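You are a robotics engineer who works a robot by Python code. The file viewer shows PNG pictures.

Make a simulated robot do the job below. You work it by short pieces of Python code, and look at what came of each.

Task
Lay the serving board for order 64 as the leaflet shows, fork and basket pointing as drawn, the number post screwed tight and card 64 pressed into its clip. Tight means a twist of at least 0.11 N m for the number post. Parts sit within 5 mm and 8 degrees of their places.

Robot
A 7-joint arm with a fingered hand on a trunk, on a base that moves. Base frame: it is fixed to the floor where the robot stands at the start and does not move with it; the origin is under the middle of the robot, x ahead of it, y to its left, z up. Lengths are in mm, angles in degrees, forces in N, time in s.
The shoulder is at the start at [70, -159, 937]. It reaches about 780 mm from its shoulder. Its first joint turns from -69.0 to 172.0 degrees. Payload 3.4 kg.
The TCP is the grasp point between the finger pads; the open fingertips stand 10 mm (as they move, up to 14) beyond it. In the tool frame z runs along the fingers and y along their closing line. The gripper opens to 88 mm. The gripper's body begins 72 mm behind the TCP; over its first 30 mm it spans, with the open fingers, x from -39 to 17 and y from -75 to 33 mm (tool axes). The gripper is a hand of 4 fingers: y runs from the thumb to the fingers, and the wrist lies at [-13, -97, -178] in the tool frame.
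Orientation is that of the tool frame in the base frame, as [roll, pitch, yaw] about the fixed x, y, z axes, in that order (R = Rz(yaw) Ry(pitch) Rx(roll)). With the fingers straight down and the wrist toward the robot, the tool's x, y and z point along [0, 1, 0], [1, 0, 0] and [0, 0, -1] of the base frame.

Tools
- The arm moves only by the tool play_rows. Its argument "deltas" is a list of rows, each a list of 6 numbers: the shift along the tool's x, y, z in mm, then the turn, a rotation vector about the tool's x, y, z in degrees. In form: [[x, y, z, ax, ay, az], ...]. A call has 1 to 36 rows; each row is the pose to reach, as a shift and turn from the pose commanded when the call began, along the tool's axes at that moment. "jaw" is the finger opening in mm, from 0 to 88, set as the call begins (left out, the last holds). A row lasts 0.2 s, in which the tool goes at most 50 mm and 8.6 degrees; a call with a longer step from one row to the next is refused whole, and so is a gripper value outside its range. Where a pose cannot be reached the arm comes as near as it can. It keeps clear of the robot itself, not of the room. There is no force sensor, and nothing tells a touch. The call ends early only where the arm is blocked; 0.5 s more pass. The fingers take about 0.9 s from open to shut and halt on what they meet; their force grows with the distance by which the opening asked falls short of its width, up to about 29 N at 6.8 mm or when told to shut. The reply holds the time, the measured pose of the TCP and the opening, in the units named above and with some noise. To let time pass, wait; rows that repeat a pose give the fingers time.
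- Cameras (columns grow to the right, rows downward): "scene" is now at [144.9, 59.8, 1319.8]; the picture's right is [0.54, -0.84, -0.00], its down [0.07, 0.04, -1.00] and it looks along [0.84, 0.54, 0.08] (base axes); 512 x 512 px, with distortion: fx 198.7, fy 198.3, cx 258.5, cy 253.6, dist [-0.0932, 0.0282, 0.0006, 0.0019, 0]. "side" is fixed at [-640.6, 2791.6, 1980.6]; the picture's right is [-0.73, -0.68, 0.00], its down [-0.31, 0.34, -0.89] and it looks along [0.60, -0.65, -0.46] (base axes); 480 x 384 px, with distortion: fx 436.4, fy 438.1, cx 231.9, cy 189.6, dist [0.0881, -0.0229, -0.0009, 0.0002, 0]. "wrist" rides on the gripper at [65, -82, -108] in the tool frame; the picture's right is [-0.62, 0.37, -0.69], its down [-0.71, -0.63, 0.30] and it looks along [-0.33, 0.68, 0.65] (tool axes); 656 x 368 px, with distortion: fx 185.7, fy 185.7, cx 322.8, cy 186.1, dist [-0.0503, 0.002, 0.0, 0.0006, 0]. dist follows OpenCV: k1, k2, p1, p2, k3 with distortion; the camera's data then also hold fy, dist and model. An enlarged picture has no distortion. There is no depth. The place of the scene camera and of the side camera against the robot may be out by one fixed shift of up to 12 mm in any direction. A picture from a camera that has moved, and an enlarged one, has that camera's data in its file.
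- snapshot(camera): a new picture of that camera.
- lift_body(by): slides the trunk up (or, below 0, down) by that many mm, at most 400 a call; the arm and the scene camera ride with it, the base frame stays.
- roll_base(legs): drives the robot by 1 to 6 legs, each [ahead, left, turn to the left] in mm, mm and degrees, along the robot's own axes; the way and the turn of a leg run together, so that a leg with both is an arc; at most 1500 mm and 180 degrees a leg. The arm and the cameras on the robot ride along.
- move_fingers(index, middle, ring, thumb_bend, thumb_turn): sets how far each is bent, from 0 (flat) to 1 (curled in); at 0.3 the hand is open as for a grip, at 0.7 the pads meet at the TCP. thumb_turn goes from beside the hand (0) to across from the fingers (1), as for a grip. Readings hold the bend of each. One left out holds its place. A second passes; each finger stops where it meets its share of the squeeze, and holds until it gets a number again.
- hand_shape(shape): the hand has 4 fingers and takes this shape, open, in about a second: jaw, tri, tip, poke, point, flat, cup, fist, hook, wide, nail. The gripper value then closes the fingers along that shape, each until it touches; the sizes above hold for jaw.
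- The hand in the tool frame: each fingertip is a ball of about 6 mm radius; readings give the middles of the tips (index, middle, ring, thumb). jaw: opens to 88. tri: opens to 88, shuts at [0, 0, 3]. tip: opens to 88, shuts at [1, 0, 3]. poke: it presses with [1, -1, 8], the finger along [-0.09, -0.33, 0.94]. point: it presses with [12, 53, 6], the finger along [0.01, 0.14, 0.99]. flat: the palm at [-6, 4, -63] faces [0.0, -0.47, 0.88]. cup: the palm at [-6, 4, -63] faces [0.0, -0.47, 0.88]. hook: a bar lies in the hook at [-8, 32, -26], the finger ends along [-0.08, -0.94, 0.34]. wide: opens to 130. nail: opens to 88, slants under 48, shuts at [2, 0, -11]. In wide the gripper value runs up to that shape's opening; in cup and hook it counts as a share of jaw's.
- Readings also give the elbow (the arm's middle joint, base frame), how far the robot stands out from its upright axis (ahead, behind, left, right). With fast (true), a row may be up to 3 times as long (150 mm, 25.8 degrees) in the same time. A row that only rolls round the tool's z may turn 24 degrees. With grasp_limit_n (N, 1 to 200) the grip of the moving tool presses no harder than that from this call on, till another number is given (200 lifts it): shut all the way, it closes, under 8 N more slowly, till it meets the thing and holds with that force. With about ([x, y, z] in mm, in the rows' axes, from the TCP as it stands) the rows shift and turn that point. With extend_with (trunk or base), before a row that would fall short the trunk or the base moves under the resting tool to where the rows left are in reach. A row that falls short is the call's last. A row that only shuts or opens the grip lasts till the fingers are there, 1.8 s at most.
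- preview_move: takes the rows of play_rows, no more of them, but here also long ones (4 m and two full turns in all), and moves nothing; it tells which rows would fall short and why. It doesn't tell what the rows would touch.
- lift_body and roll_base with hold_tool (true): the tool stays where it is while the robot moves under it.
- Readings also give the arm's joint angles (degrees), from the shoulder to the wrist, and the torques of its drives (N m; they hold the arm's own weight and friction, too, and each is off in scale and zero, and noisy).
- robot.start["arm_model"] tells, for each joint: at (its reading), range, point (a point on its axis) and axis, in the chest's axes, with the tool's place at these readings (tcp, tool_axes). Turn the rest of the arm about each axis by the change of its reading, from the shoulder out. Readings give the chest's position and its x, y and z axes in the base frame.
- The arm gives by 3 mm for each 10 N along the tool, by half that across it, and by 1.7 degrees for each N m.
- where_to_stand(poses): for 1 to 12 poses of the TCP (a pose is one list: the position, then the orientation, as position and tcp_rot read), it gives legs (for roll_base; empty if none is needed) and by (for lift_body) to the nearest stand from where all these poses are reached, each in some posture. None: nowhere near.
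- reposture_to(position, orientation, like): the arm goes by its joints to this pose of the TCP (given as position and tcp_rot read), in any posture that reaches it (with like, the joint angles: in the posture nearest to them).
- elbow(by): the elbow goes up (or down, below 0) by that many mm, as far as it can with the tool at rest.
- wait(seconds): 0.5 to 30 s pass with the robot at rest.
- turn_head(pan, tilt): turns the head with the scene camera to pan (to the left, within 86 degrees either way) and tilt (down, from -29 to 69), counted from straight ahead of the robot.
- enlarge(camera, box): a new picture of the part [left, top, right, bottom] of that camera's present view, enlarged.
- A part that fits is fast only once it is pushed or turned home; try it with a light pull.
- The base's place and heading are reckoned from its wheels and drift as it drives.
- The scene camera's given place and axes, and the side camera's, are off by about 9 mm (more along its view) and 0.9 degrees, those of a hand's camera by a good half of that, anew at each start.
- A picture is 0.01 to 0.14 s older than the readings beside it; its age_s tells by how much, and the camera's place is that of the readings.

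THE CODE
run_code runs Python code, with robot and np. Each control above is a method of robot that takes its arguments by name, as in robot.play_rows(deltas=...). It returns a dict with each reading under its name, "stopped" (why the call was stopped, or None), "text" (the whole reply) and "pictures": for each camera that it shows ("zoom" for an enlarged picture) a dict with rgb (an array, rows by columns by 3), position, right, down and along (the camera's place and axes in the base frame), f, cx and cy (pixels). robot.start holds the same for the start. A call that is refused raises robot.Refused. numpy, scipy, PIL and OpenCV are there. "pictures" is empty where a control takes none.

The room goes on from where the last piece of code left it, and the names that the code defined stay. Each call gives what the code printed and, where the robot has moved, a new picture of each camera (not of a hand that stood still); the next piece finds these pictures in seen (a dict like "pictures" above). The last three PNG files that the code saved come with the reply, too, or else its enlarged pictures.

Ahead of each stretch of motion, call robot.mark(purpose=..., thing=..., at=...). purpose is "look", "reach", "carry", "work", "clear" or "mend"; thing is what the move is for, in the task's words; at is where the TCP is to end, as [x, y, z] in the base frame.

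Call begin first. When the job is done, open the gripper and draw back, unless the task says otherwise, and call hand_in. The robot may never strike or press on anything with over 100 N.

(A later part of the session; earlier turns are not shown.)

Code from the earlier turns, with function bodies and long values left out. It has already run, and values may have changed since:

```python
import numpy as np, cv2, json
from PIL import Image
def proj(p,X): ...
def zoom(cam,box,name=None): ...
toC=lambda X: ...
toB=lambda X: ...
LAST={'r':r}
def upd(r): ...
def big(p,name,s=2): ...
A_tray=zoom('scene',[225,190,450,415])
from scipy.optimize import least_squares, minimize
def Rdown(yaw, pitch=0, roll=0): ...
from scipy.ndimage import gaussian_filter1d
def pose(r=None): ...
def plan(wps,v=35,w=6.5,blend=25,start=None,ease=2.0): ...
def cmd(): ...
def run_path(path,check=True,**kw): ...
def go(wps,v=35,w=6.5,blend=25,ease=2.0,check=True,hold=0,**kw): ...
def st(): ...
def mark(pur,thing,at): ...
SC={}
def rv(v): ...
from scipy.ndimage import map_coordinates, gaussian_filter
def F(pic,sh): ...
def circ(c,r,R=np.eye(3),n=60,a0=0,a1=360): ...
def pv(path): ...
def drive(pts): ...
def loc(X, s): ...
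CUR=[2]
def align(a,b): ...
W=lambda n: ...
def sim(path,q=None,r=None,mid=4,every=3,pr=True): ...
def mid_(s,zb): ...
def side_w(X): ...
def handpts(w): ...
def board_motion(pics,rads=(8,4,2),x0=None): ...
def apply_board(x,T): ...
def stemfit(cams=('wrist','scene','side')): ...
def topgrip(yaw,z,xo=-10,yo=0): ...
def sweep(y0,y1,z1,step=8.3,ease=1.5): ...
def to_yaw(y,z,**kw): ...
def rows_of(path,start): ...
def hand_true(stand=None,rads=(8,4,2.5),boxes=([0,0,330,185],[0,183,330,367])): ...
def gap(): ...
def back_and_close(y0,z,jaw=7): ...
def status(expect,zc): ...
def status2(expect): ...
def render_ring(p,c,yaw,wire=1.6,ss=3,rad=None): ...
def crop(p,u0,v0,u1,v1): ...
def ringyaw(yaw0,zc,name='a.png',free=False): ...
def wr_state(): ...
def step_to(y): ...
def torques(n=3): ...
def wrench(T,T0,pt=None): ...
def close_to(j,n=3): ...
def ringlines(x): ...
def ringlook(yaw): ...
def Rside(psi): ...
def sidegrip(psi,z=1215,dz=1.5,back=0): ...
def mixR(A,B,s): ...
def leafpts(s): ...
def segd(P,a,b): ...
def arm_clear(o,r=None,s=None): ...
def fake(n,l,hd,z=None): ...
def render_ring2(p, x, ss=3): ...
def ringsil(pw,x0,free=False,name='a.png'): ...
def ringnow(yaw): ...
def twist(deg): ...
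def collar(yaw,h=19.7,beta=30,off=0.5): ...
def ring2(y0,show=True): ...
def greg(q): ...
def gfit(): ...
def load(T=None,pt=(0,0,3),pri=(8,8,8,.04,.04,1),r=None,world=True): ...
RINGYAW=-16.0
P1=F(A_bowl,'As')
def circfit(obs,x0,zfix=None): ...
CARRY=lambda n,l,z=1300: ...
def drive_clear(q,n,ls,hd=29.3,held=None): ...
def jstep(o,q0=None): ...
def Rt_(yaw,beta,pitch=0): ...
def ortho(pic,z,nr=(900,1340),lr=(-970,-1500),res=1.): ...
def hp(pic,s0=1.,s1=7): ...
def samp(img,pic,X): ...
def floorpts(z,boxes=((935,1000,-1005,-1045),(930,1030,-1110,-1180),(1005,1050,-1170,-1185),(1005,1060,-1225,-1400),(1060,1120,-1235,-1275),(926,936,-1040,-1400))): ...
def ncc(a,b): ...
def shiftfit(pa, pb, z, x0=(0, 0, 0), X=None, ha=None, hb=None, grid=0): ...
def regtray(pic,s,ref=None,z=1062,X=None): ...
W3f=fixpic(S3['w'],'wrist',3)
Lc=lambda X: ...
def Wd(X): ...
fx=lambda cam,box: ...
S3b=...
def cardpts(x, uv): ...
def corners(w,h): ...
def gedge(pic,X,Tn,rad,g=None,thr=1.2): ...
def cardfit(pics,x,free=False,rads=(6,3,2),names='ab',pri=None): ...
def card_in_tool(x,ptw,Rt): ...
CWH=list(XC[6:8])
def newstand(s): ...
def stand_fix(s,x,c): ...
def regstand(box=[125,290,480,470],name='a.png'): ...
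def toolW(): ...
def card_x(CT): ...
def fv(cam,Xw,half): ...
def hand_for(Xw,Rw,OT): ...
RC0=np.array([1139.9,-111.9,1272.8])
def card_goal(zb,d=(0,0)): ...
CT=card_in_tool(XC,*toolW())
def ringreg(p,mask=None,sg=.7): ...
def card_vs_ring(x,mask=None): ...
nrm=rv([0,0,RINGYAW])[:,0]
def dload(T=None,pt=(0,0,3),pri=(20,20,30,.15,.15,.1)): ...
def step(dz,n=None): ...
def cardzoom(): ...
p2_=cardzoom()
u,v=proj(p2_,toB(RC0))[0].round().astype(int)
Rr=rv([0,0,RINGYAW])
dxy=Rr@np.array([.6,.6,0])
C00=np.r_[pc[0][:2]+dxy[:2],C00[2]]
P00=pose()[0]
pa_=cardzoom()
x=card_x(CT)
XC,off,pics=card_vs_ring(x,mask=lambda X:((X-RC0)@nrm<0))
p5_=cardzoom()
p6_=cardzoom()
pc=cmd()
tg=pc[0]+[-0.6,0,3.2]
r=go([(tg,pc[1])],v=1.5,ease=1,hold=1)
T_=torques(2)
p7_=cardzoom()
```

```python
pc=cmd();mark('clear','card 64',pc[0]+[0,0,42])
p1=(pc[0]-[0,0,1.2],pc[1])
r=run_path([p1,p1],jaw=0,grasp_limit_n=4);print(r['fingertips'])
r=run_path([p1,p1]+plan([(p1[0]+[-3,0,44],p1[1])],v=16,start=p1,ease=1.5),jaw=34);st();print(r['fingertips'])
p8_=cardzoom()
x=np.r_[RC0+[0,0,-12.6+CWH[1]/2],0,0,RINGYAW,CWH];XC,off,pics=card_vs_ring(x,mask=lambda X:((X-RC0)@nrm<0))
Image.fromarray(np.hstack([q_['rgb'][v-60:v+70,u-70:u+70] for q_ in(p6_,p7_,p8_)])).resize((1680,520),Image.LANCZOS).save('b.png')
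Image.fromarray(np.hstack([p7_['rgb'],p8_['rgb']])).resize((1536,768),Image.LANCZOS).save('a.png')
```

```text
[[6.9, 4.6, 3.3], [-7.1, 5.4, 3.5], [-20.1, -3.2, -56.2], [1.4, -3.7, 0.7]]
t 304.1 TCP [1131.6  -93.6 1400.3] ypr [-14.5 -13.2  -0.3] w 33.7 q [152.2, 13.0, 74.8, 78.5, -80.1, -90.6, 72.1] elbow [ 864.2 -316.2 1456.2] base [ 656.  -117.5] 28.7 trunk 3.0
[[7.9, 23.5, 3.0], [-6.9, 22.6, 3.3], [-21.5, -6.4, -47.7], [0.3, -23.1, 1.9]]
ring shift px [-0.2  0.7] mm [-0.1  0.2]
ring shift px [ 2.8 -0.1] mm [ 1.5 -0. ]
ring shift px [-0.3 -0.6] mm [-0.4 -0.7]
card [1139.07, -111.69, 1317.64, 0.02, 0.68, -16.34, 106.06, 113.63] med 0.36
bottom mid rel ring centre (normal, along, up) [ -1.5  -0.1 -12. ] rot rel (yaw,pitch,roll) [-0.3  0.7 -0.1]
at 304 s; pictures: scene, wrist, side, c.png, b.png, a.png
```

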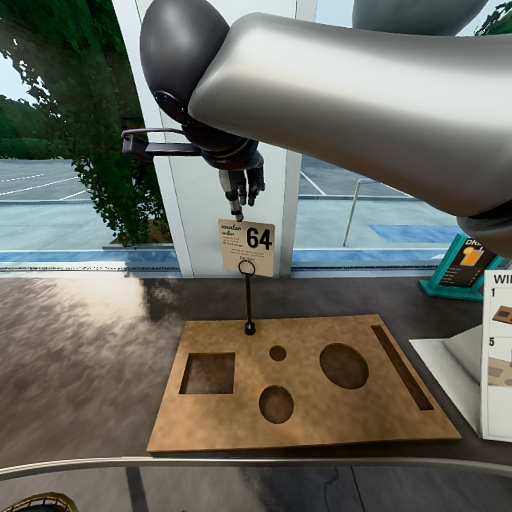

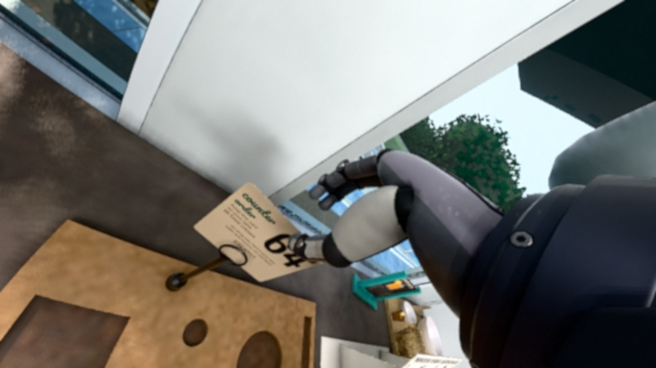

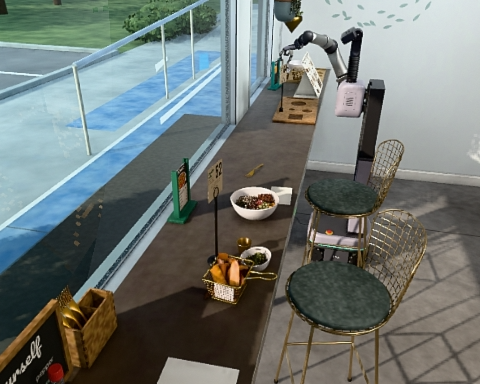

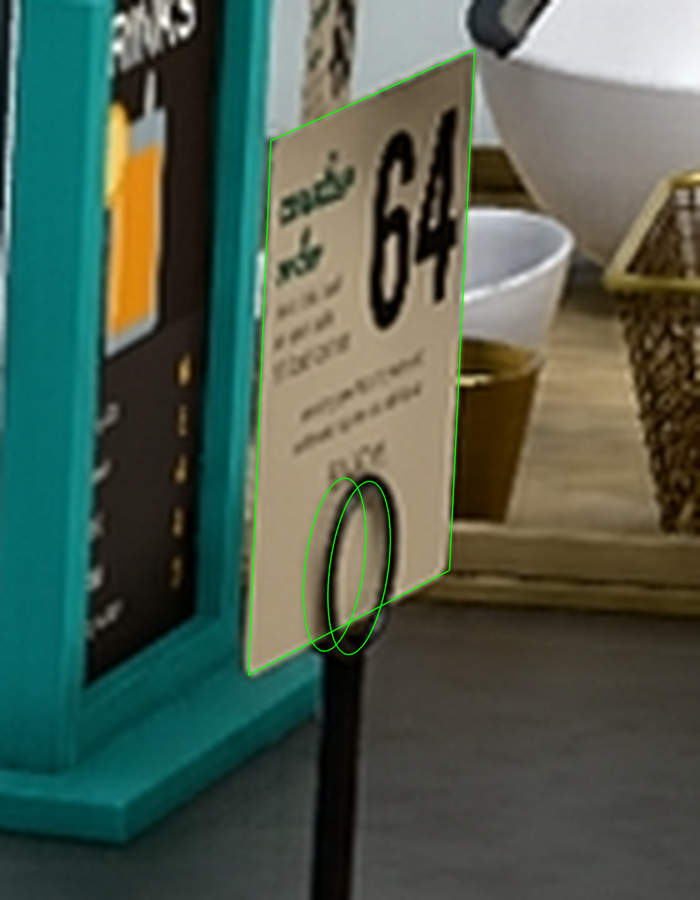

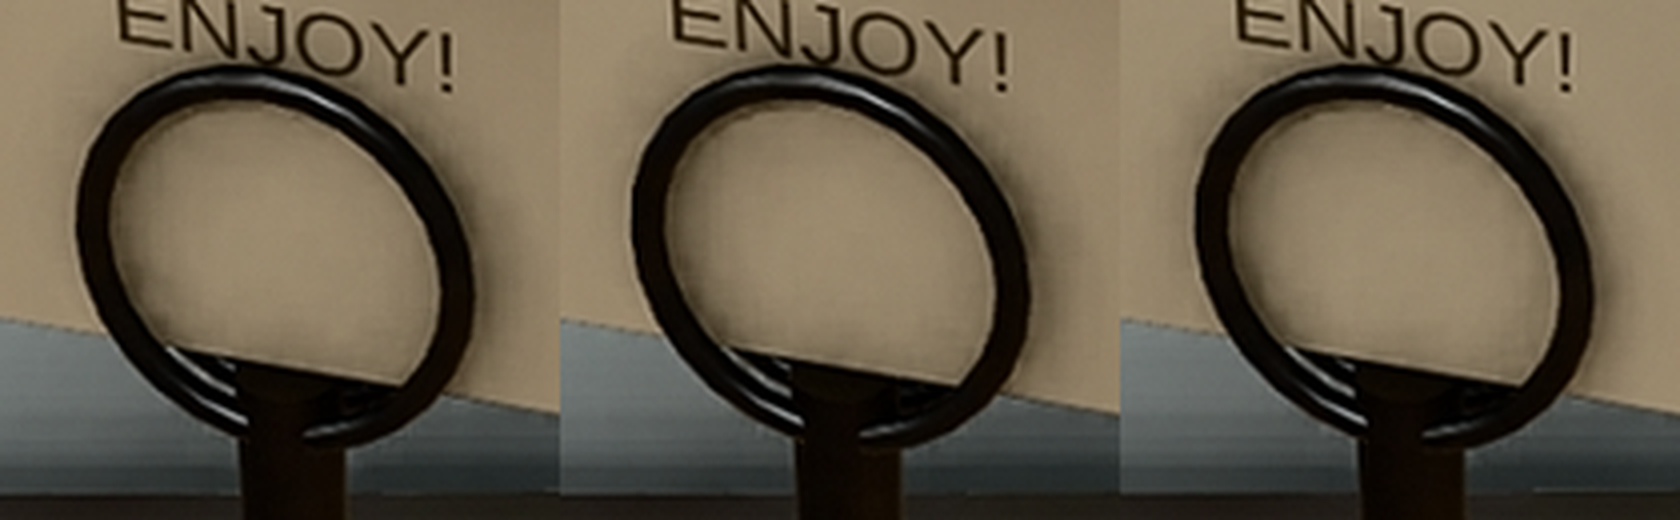

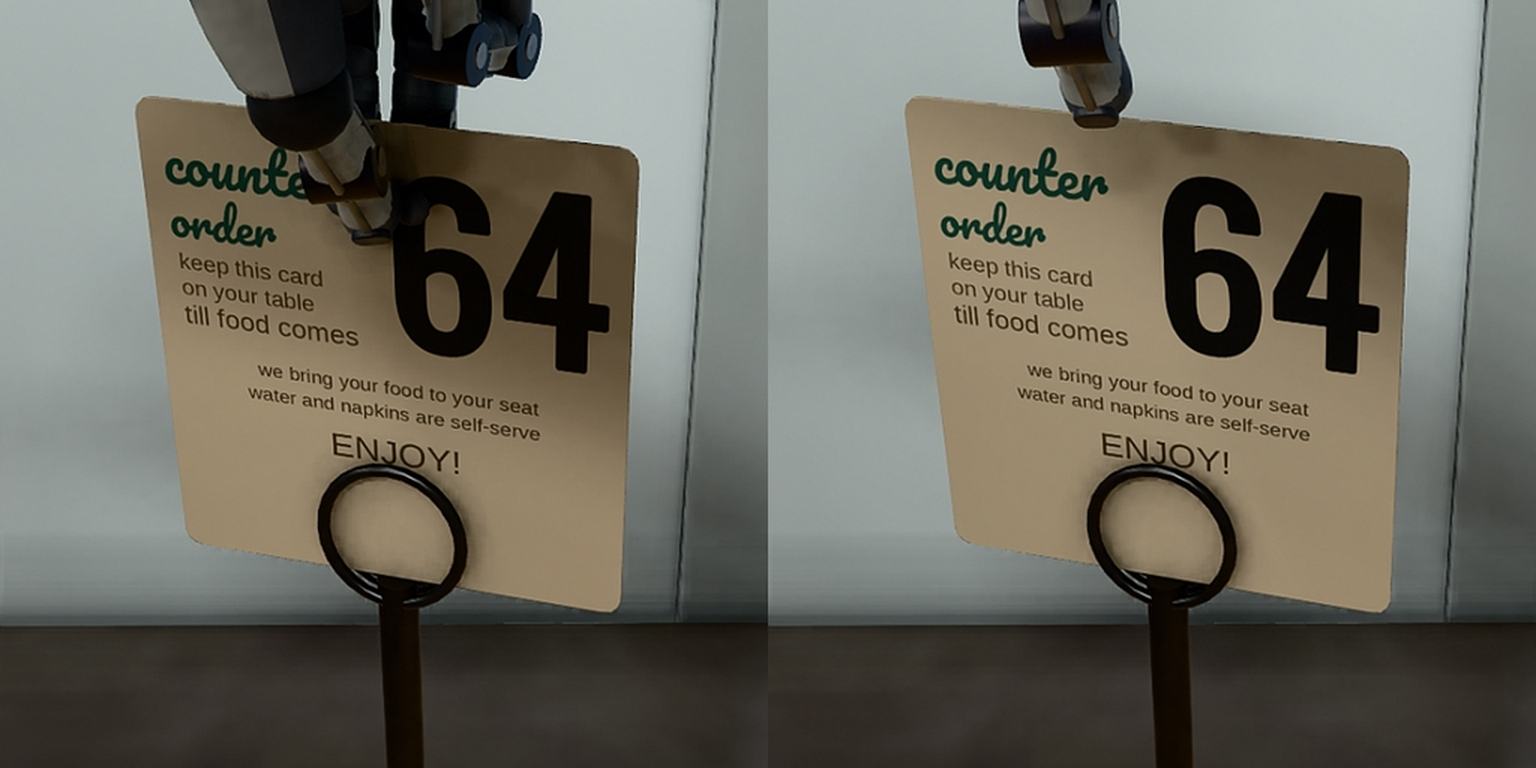

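```python
CARDREF=(p8_,XC.copy())
ZT=1061.
def bprof(R,Hh,r0,p,q=2.,n=14):
    t=np.linspace(0,1,n)**1.6;return [(Hh*a,r0+(R-r0)*((1-(1-a*p)**q)/(1-(1-p)**q))**(1/q)) for a in t]
def rev_contour(pic,c,prof,ax=None,step=5):
    Rr=np.eye(3) if ax is None else align(np.array([0,0,1.]),ax/np.linalg.norm(ax))
    pts=np.vstack([proj(pic,toB(circ(c+z*Rr[:,2],r_,Rr,90))) for z,r_ in prof]).astype(np.float32);return cv2.convexHull(pts)[:,0]
def hull_edges(pic,hull,rad,step=6,thr=1.5,g=None):
    P=np.vstack([hull,hull[:1]]).astype(float);s=np.r_[0,np.cumsum(np.linalg.norm(np.diff(P,axis=0),axis=1))];ss=np.arange(0,s[-1],step)
    at=lambda a:np.c_[np.interp(a%s[-1],s,P[:,0]),np.interp(a%s[-1],s,P[:,1])]
    uv=at(ss);t=at(ss+3)-at(ss-3);t/=np.linalg.norm(t,axis=1)[:,None];n=np.stack([t[:,1],-t[:,0]],1)
    g=gaussian_filter(pic['rgb'].astype(float),(.8,.8,0)) if g is None else g;k=np.arange(-rad,rad+.01,.25);Hh,Ww=g.shape[:2]
    ok=(uv[:,0]>rad+2)&(uv[:,1]>rad+2)&(uv[:,0]<Ww-rad-3)&(uv[:,1]<Hh-rad-3);pr=0
    for j in(-1.5,0,1.5):
        Q=uv[:,None]+k[None,:,None]*n[:,None]+j*t[:,None];pr=pr+np.stack([map_coordinates(g[...,c],[Q[...,1],Q[...,0]],order=1,mode='nearest') for c in range(3)],-1)/3
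    d=np.linalg.norm(gaussian_filter1d(pr,2,axis=1,order=1),axis=2)*4;i=d.argmax(1);ok&=(i>0)&(i<len(k)-1)&(d.max(1)>thr)
    return (uv+k[i][:,None]*n)[ok]
def hdist(hull,E):
    A=hull.astype(float);B=np.roll(A,-1,0);t=B-A;L=np.linalg.norm(t,axis=1);m=L>1e-3;A=A[m];t=t[m]/L[m,None];n=np.stack([t[:,1],-t[:,0]],1);n*=np.sign(((A-A.mean(0))*n).sum(1))[:,None]
    return ((E[:,None]-A[None])*n[None]).sum(2).max(1)
def revfit(pics,model,x0,rads=(10,5,2.5),names='abc',pri=None,keep=None):
    x=np.array(x0,float);pri=np.full(len(x),30.) if pri is None else np.array(pri,float)
    for rad in rads:
        E=[hull_edges(p,rev_contour(p,*model(x)),rad) for p in pics]
        if keep: E=[e[keep(p,e)] for p,e in zip(pics,E)]
        sc=[np.linalg.norm(toC(p['position'])-model(x)[0])/p['f'] for p in pics]
        f=lambda y:np.concatenate([hdist(rev_contour(p,*model(x+(y-1)*np.minimum(pri,1))),e)*s_/.4 for p,e,s_ in zip(pics,E,sc) if len(e)]+[(x+(y-1)*np.minimum(pri,1)-x0)/pri])
        res=least_squares(f,np.ones(len(x)),loss='cauchy',f_scale=max(1,rad/4),diff_step=.05,max_nfev=25);x=x+(res.x-1)*np.minimum(pri,1)
    print('fit',x.round(2).tolist(),[len(e) for e in E],'med',(np.median(abs(res.fun))*.4).round(2))
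    for p,nm,e in zip(pics,names,E):
        im=np.array(Image.fromarray(p['rgb']).resize((p['rgb'].shape[1]*2,p['rgb'].shape[0]*2),Image.LANCZOS));h=rev_contour(p,*model(x))
        cv2.polylines(im,[np.round(((h+.5)*2-.5)*16).astype(np.int32)],True,(0,255,0),1,cv2.LINE_AA,4)
        for u,v in e: cv2.circle(im,(int(u*2+.5),int(v*2+.5)),2,(255,0,0),-1)
        Image.fromarray(im).save(nm+'.png')
    return x
sdb=side_w(Lc([1178,-1370,1110]))
mb=lambda x:(np.r_[x[:2],ZT],bprof(*x[2:6]))
XB=revfit([S3b['bowl'],S3b['wb'],P1,W3f],mb,[1178,-1370,100,73,35,.8],rads=(14,7,3),names='ab',pri=[20,20,10,10,15,.2])
print([(round(a),round(b,1)) for a,b in mb(XB)[1]])
h=rev_contour(sdb,*mb(XB));im=np.array(Image.fromarray(sdb['rgb']).resize((960,768),Image.LANCZOS));cv2.polylines(im,[np.round(((h+.5)*2-.5)*16).astype(np.int32)],True,(0,255,0),1,cv2.LINE_AA,4);Image.fromarray(im).save('c.png')
```

```text
fit [1172.34, -1364.45, 97.84, 78.43, 25.79, 0.67] [185, 135, 168, 38] med 0.36
[(0, np.float64(25.8)), (1, np.float64(37.1)), (4, np.float64(45.4)), (8, np.float64(52.7)), (12, np.float64(59.3)), (17, np.float64(65.4)), (23, np.float64(71.0)), (29, np.float64(76.2)), (36, np.float64(80.9)), (44, np.float64(85.2)), (52, np.float64(89.0)), (60, np.float64(92.4)), (69, np.float64(95.4)), (78, np.float64(97.8))]
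at 304 s; pictures: a.png, b.png, c.png
```

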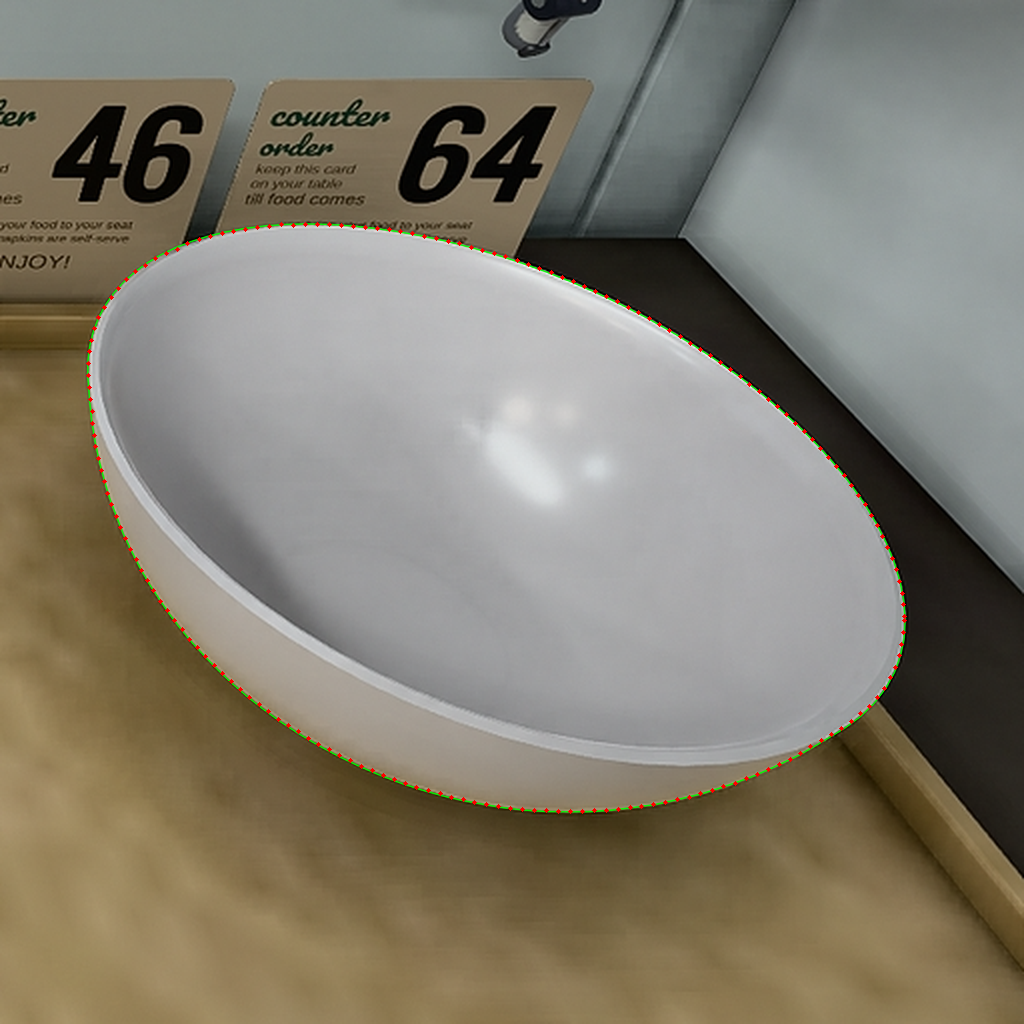

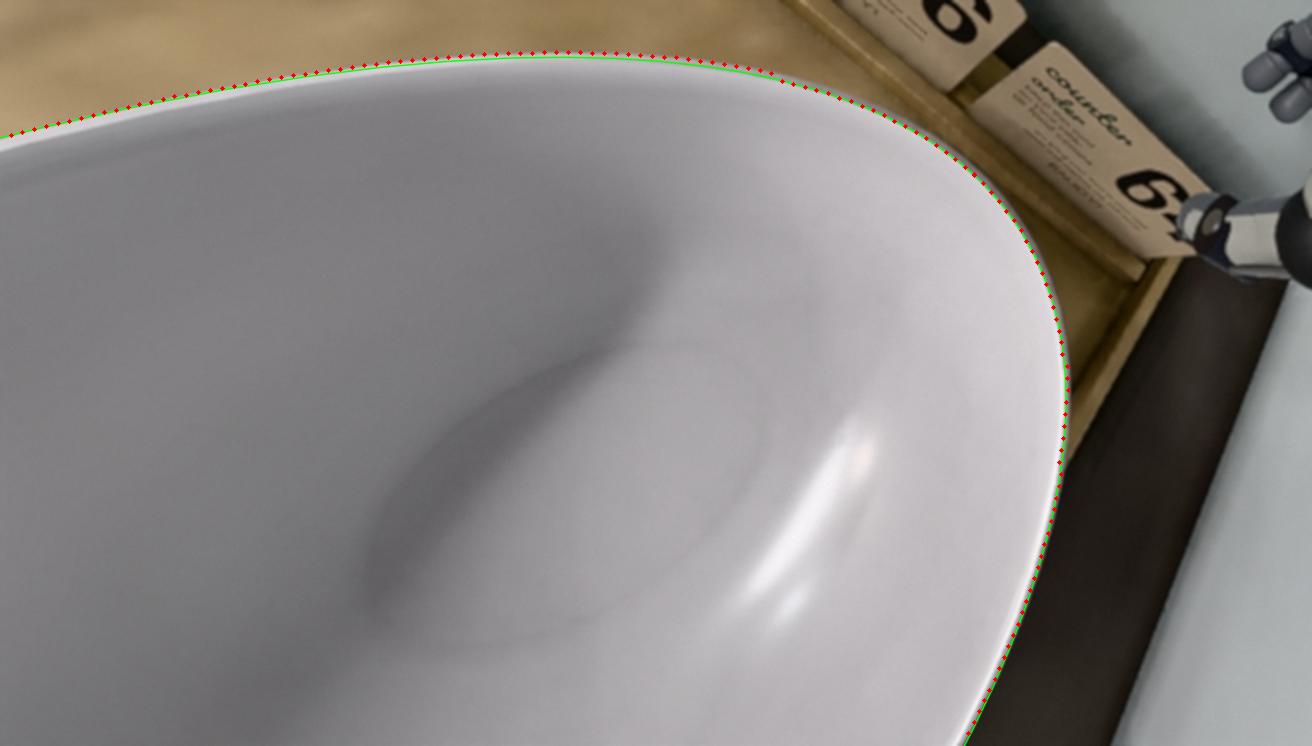

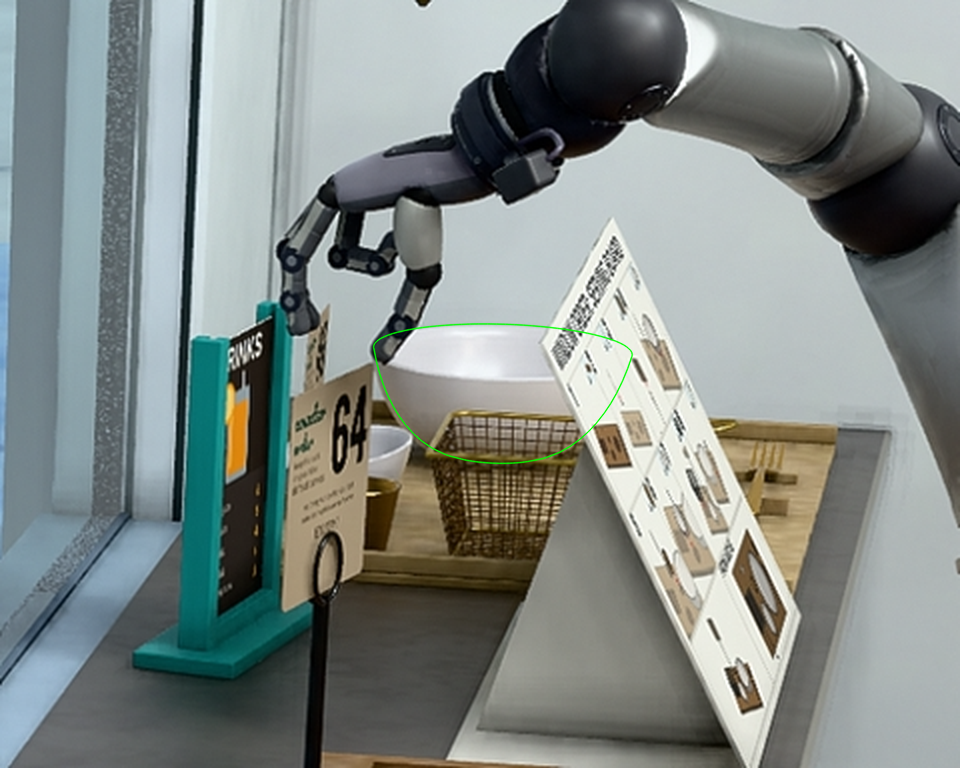

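```python
def rimgrip(c,yaw,r_,h,tilt,xo=-2,back=0,slope=20):
    R=Rdown(yaw,-tilt);u=np.array([np.cos(np.radians(yaw)),np.sin(np.radians(yaw)),0]);s=np.radians(slope)
    return np.array(c)+u*r_+[0,0,h]-R@np.array([xo,0,2.5])+back*(u*np.sin(s)+[0,0,np.cos(s)]),R
print(rimgrip([0,0,0],90,0,0,39)[1].round(2))
cB=np.r_[XB[:2],ZT];cR=W('c_big')-[0,0,8];print(cR)
qc=[163.5,52.4,80.8,109.4,-64.9,-105.9,64.0]
for yaw in(90,110,130):
  for nb,lb in[(610,-1060)]:
    rr=fake(nb,lb,29.3);g0=rimgrip(cB,yaw,83.6,45,39);g1=rimgrip(cB,yaw,83.6,45,39,back=60)
    cC=np.array([nb+300,lb-220,1175.]);gc=rimgrip(cC,yaw,83.6,45,39)
    pth=plan([g1,g0],start=(np.array([nb+325,lb-135,1340]),Rdown(10)),w=8);o=sim(pth,q=qc,r=rr,pr=False)
    p2=plan([(g0[0]+[0,0,70],g0[1]),gc],start=g0);o2=sim(p2,q=o[-1][0],r=rr,pr=False)
    r3=fake(545,-150,29.3);gs=(gc[0]+[545-nb,-150-lb,0],gc[1]);g3=rimgrip(cR,yaw,83.6,45,39);p3=plan([(g3[0]+[0,0,60],g3[1]),g3],start=gs);o3=sim(p3,q=o2[-1][0],r=r3,pr=False)
    print('yaw',yaw,len(pth),'min elbow l',min(a[2][1] for a in o+o2).round(),'err',max(a[1] for a in o+o2+o3).round(1),jstep(o,qc))
    for nm,a in(('grip',o[-1]),('carry',o2[-1]),('place',o3[-1])): print('  ',nm,a[0].round(),a[2].round(),a[3].round())
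    print('  leaflet',min(arm_clear(o3,r3)))
```

```text
[[-1.   0.  -0. ]
 [ 0.   0.8 -0.6]
 [ 0.  -0.6 -0.8]]
[1044.9 -325.3 1061. ]
yaw 90 15 min elbow l -1453.0 err 0.0 15.3
   grip [114.  35.  66.  68. -70. -90. -62.] [  913. -1358.  1303.] [ 1183. -1243.  1307.]
   carry [147.  52.  72. 124. -47. -97. -21.] [  798. -1421.  1375.] [  921. -1158.  1421.]
   place [122.  27.  61.  86. -62. -82. -40.] [ 849. -410. 1342.] [1056. -204. 1307.]
  leaflet 162
yaw 110 17 min elbow l -1455.0 err 0.0 15.3
   grip [117.  44.  67.  83. -73. -89. -75.] [  886. -1393.  1305.] [ 1141. -1246.  1307.]
   carry [149.  56.  77. 131. -43. -98. -35.] [  784. -1434.  1365.] [  878. -1162.  1421.]
   place [124.  33.  64.  99. -65. -82. -53.] [ 834. -437. 1343.] [1013. -207. 1307.]
  leaflet 163
yaw 130 20 min elbow l -1459.0 err 0.0 15.1
   grip [119.  53.  68.  95. -75. -90. -92.] [  857. -1425.  1298.] [ 1102. -1264.  1307.]
   carry [ 150.   63.   82.  138.  -39. -102.  -52.] [  765. -1454.  1346.] [  840. -1180.  1421.]
   place [125.  41.  66. 110. -67. -83. -68.] [ 815. -470. 1337.] [ 975. -225. 1307.]
  leaflet 165
at 304 s; pictures: none, as the robot has not moved
```

```python
def basepos(): return toC(np.r_[LAST['r']['robot x, y, heading'][:2],0])[:2]
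pc=cmd();nb,lb=basepos()
wps=[(pc[0]+[-60,-30,6],mixR(pc[1],Rdown(15),.35)),(np.array([nb+318,lb-140,1345]),Rdown(15))]
mark('clear','card 64',wps[-1][0])
r=go(wps,v=35,w=6,blend=50)
r=upd(robot.hand_shape(shape='jaw'));print(r['fingertips'])
print(drive_clear(r['joint angles'],nb-10,np.arange(lb,-1060,-40)))
tg=Lc([615,-1048,0]);print(tg)
mark('reach','large bowl',[tg[0]+318,tg[1]-140,1345])
r=drive([(tg[0],tg[1],29.2)]);newstand(5)
TR=zoom('scene',[200,255,450,445]);regtray(TR,5,ref=S3b['tray']);big(TR,'a.png')
```

```text
t 306.7 TCP [ 972.2 -258.1 1344.8] ypr [14.9  0.1 -0.2] w 33.8 q [157.6, 62.7, 84.9, 117.4, -61.4, -96.1, 45.3] elbow [ 786.2 -513.5 1354.4] base [ 656.  -117.5] 28.7 trunk 3.0
[[5.5, 49.1, 2.1], [-8.6, 49.6, 3.3], [-23.0, 42.2, 2.1], [-0.7, -49.1, 1.2]]
(array([187,  49]), array([  783.2, -1430.7,  1357. ]), array([  877.8, -1208.2,  1523.7]))
[  609.4 -1030.      0. ]
t 312.8 TCP [  931.2 -1168.9  1346.3] ypr [16.1  0.1 -0.1] w 82.2 q [157.5, 62.5, 84.8, 117.3, -61.4, -95.8, 45.3] elbow [  749.7 -1427.9  1356.2] base [  617.1 -1037.9] 29.7 trunk 2.0
[384.0, 243.0, 244.0, 460.0]
stand 5 SC [12.86, -5.68, 0.11] ncc 0.99 last [0.0, 0.0, 0.0]
at 313 s; pictures: scene, wrist, side, a.png
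```

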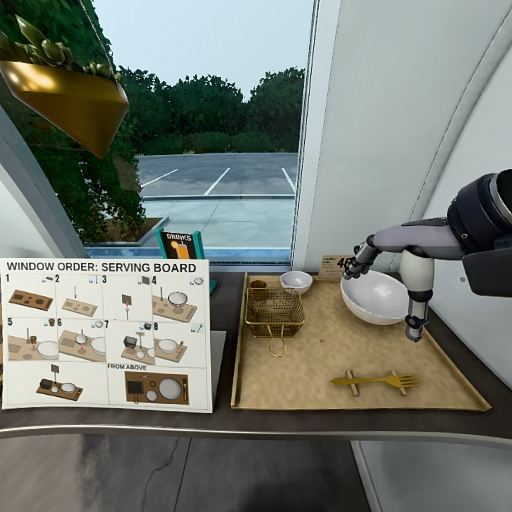

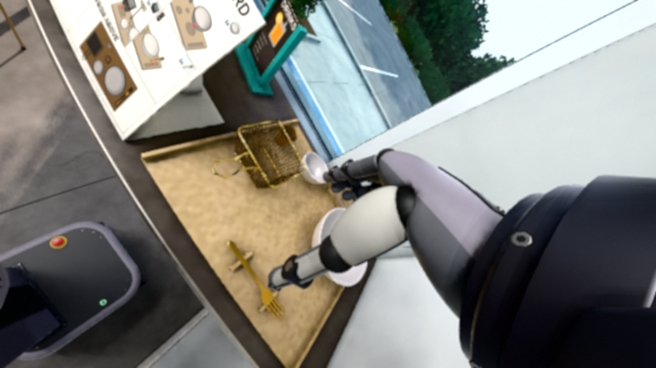

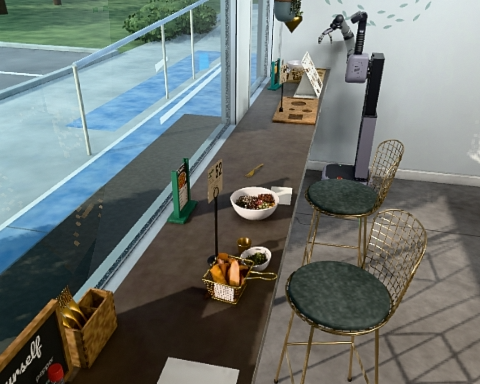

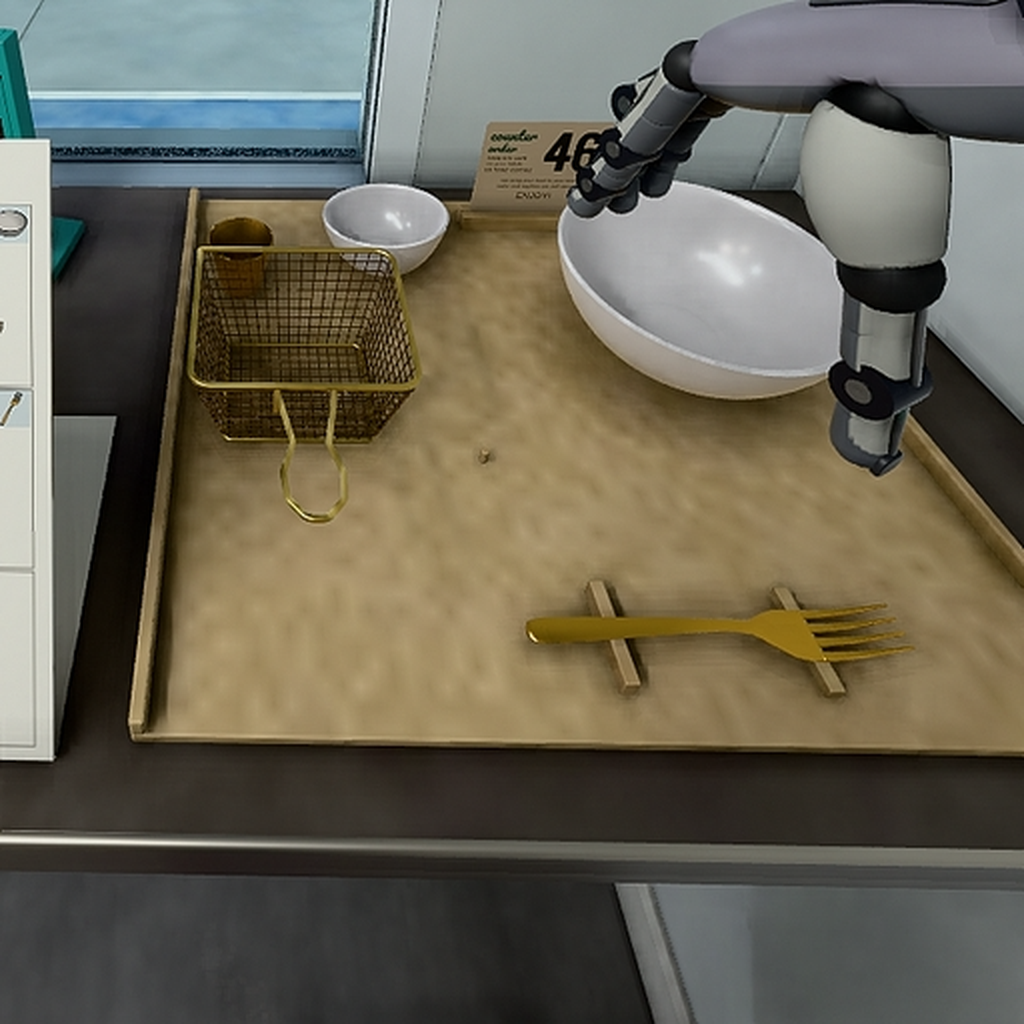

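```python
S5=dict(small=fx('scene',[240,258,326,316]),bask=fx('scene',[232,278,327,380]),w=fx('wrist',[130,100,360,230]),bowl=fx('scene',[325,250,425,340]),fork=fx('scene',[320,355,430,410]))
def notbasket(p,e):
    K=proj(p,toB([[1184,-1005,1143],[1184,-1152,1143],[1056,-1152,1143],[1056,-1005,1143],[1080,-1025,1061],[1080,-1135,1061],[1168,-1135,1061],[1168,-1025,1061]]));h=cv2.convexHull(K.astype(np.float32))[:,0]
    return hdist(h,e)>3
XS=revfit([S3b['small'],S3b['ws'],S5['small'],F(A_tray,'As')],mb,[1262,-1157,50,50,18,.7],rads=(16,8,3),names='ab',pri=[20,20,10,10,8,.2],keep=notbasket)
print([(round(a),round(float(b),1)) for a,b in mb(XS)[1]])
big(S5['w'],'c.png')
```

```text
fit [1266.92, -1156.19, 50.44, 36.76, 25.98, 0.09] [71, 0, 64, 18] med 0.48
[(0, 26.0), (1, 29.2), (2, 31.6), (4, 33.7), (6, 35.7), (8, 37.6), (11, 39.4), (14, 41.1), (17, 42.8), (20, 44.4), (24, 46.0), (28, 47.5), (32, 49.0), (37, 50.4)]
at 317 s; pictures: a.png, b.png, c.png
```

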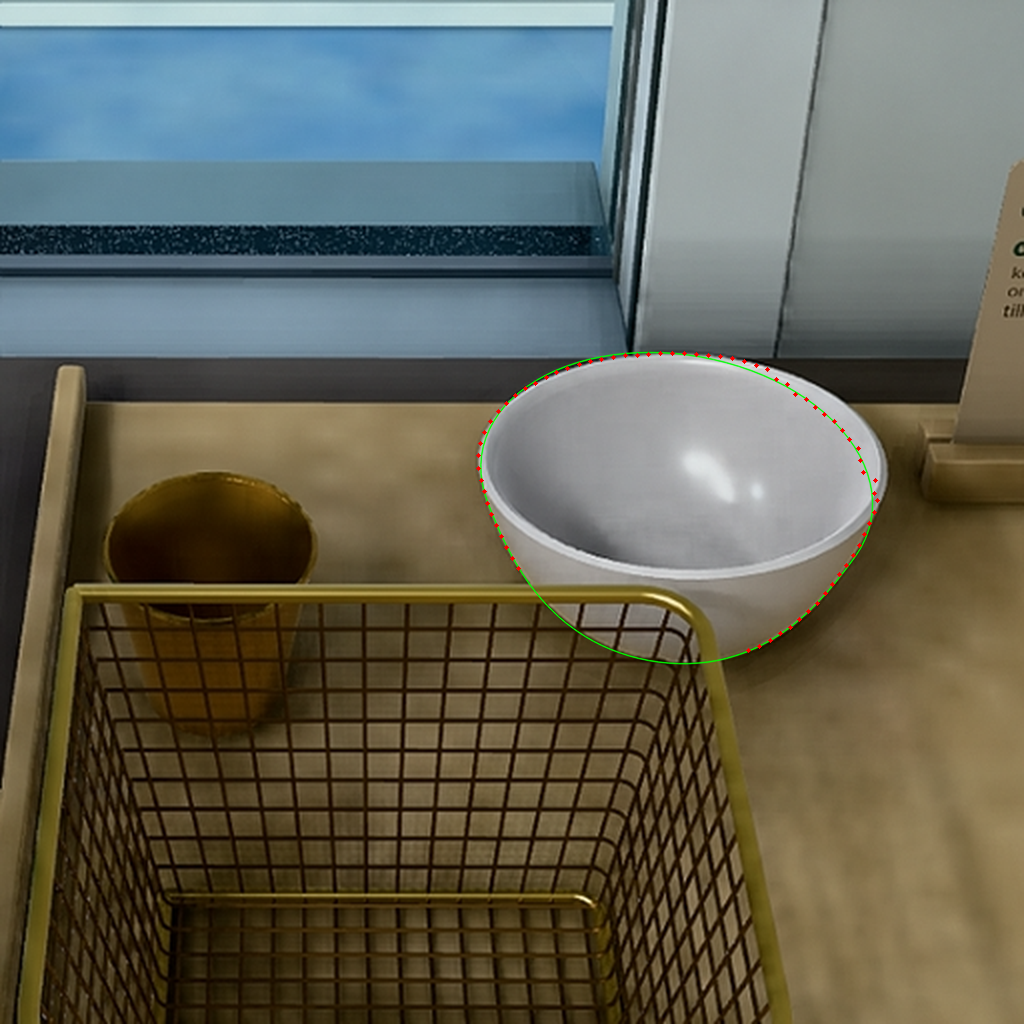

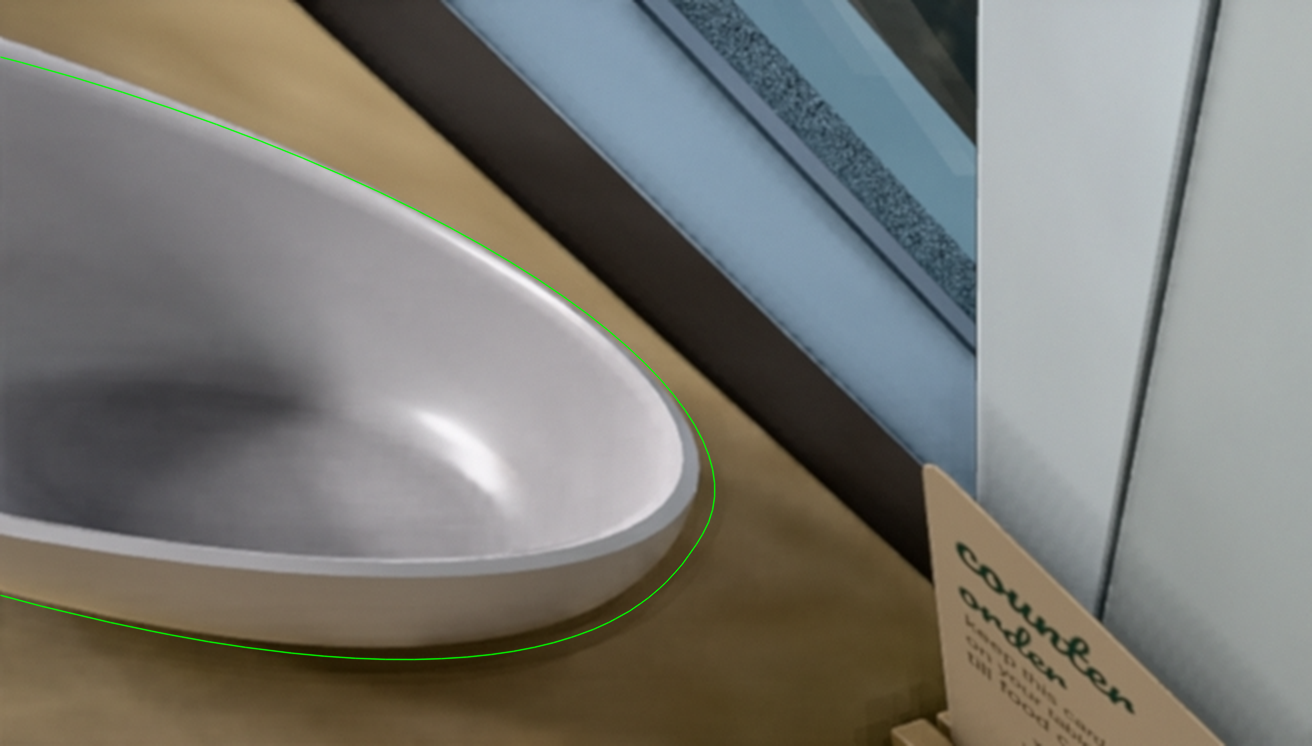

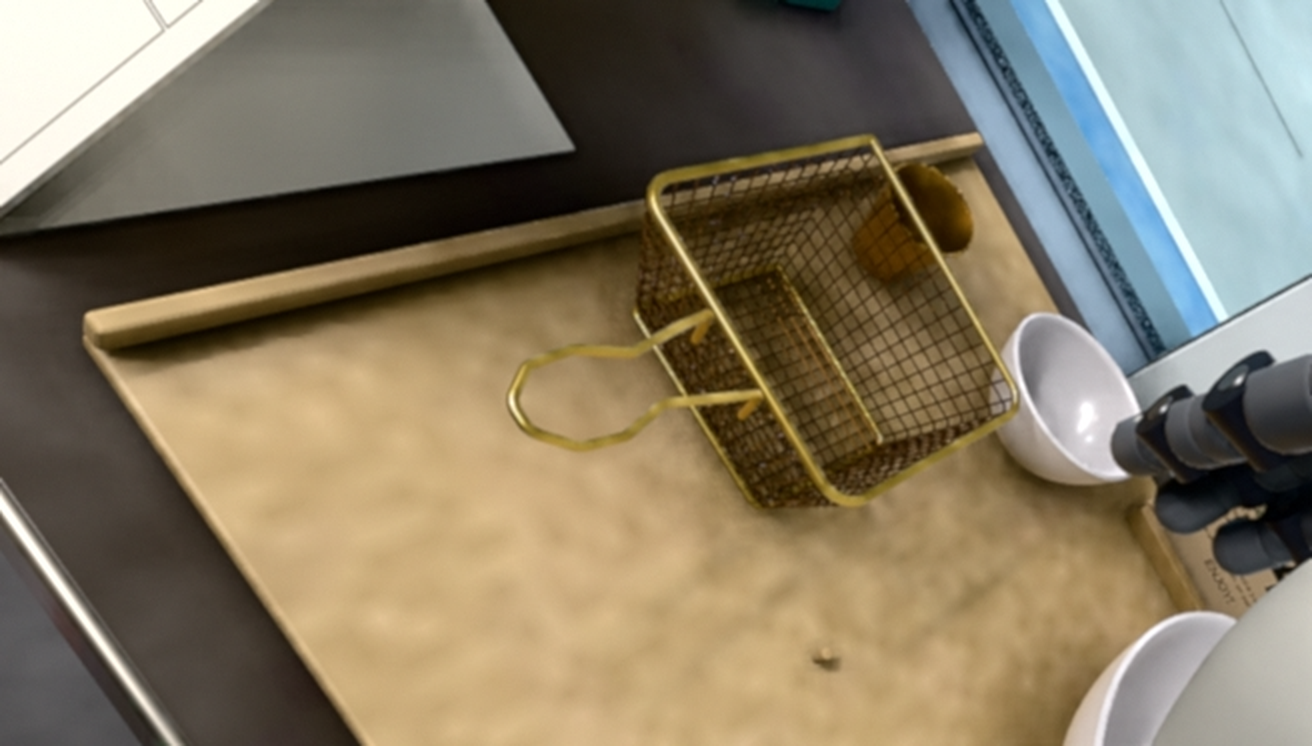

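```python
def revcloud(c,prof,n=48): return np.vstack([circ(np.array(c)+[0,0,z],r_,n=n) for z,r_ in prof])
def boxcloud(P8,k=14):
    P8=np.array(P8,float);t=np.linspace(0,1,k);out=[]
    for s in np.linspace(0,1,8):
        Q=P8[:4]*(1-s)+P8[4:]*s
        for i in range(4): out.append(np.outer(1-t,Q[i])+np.outer(t,Q[(i+1)%4]))
    return np.vstack(out)
OB=dict(small=revcloud([1262,-1157,ZT],[(0,26),(15,42),(35,51),(52,53)]),cup=revcloud([1240,-1040,ZT],[(0,19),(25,23),(52,26)]),
 bask=np.vstack([boxcloud([[1184,-1005,1143],[1184,-1152,1143],[1056,-1152,1143],[1056,-1005,1143],[1165,-1025,1061],[1165,-1135,1061],[1078,-1135,1061],[1078,-1025,1061]]),np.array([[n,l,1143+(1060-n)*.17] for n in np.linspace(972,1060,12) for l in(-1060,-1094)])]),
 c46=np.array([[1303,l,z] for l in np.linspace(-1240,-1347,12) for z in np.linspace(1061,1174,12)]),big=revcloud(cB,mb(XB)[1],72))
def clear(path,w,keys,held=None,P=None):
    P=handpts(w) if P is None else P;out={}
    if held is not None: P=np.vstack([P,np.c_[held,np.zeros(len(held))]])
    for k in keys:
        C_=np.array([Lc(x) for x in OB[k]]) if len(OB[k])<0 else loc(toB(OB[k]),CUR[0]);d=[]
        for p,R in path:
            X=p+P[:,:3]@R.T;d.append(round((np.linalg.norm(X[:,None]-C_[None],axis=2).min(1)-P[:,3]).min()))
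        out[k]=d
    for k in out: print(k,out[k])
def Lp(g): return Lc(g[0]),rv([0,0,-SC[CUR[0]][2]])@g[1]
YB=98;g0=Lp(rimgrip(cB,YB,83.6,45,39));g1=Lp(rimgrip(cB,YB,83.6,45,39,back=58));g2=Lp(rimgrip(cB,YB,83.6,45,39,back=110))
pc=cmd();path=plan([(g2[0]+[-25,0,0],mixR(pc[1],g1[1],.92)),g1],v=35,w=7.5,blend=40,start=pc);print(len(path),pv(path));o=sim(path)
clear(path+plan([g0],v=10,start=g1),46,['small','bask','c46','big'])
mark('reach','large bowl',g0[0])
r=run_path(path,jaw=46);st();print(r['fingertips'])
bw=fv('wrist',cB+[0,40,60],260);bs=fv('scene',cB+[0,20,60],60)
XB2=revfit([bs,bw],lambda x:(np.r_[x[:2],ZT+x[2]],mb(XB)[1]),[XB[0],XB[1],0],rads=(8,4,2.5),names='ab')
```

```text
15 every row is in reach
0 [155.  63.  87. 117. -62. -96.  43.] 0.0 el [  754. -1430.  1354.] wr [  849. -1209.  1522.]
3 [143.  61.  86. 110. -63. -95.  19.] 0.0 el [  784. -1426.  1343.] wr [  923. -1221.  1501.]
6 [135.  55.  82. 100. -64. -96.  -8.] 0.0 el [  817. -1409.  1341.] wr [ 1002. -1223.  1474.]
9 [129.  47.  78.  87. -65. -98. -35.] 0.0 el [  854. -1381.  1342.] wr [ 1075. -1216.  1441.]
12 [123.  39.  71.  76. -68. -98. -60.] 0.0 el [  886. -1351.  1333.] wr [ 1137. -1209.  1390.]
14 [120.  38.  68.  73. -69. -96. -66.] 0.0 el [  895. -1345.  1326.] wr [ 1154. -1213.  1362.]
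small [317, 301, 280, 259, 239, 218, 198, 179, 160, 141, 123, 104, 82, 67, 62, 61, 57, 54, 51, 50, 50, 49, 48]
bask [188, 180, 170, 159, 144, 129, 116, 105, 96, 87, 81, 74, 60, 52, 52, 51, 49, 48, 48, 50, 52, 54, 54]
c46 [359, 343, 321, 300, 280, 259, 240, 220, 202, 184, 166, 150, 134, 123, 119, 119, 119, 118, 118, 118, 117, 115, 114]
big [249, 234, 216, 198, 180, 163, 146, 129, 113, 97, 82, 65, 42, 24, 20, 19, 18, 17, 16, 17, 18, 16, 15]
t 323.4 TCP [ 1147.  -1253.2  1163.4] ypr [98.1 38.7  0.1] w 46.4 q [118.7, 39.1, 71.5, 73.2, -70.7, -97.5, -65.5] elbow [  895.4 -1343.4  1319.4] base [  617.1 -1037.9] 29.7 trunk 2.0
[[4.7, 29.0, 4.3], [-9.4, 29.5, 3.3], [-23.0, 28.6, -0.5], [0.4, -30.3, 2.6]]
fit [1171.83, -1370.18, -4.52] [68, 70] med 1.34
at 323 s; pictures: scene, wrist, side, a.png, b.png
```

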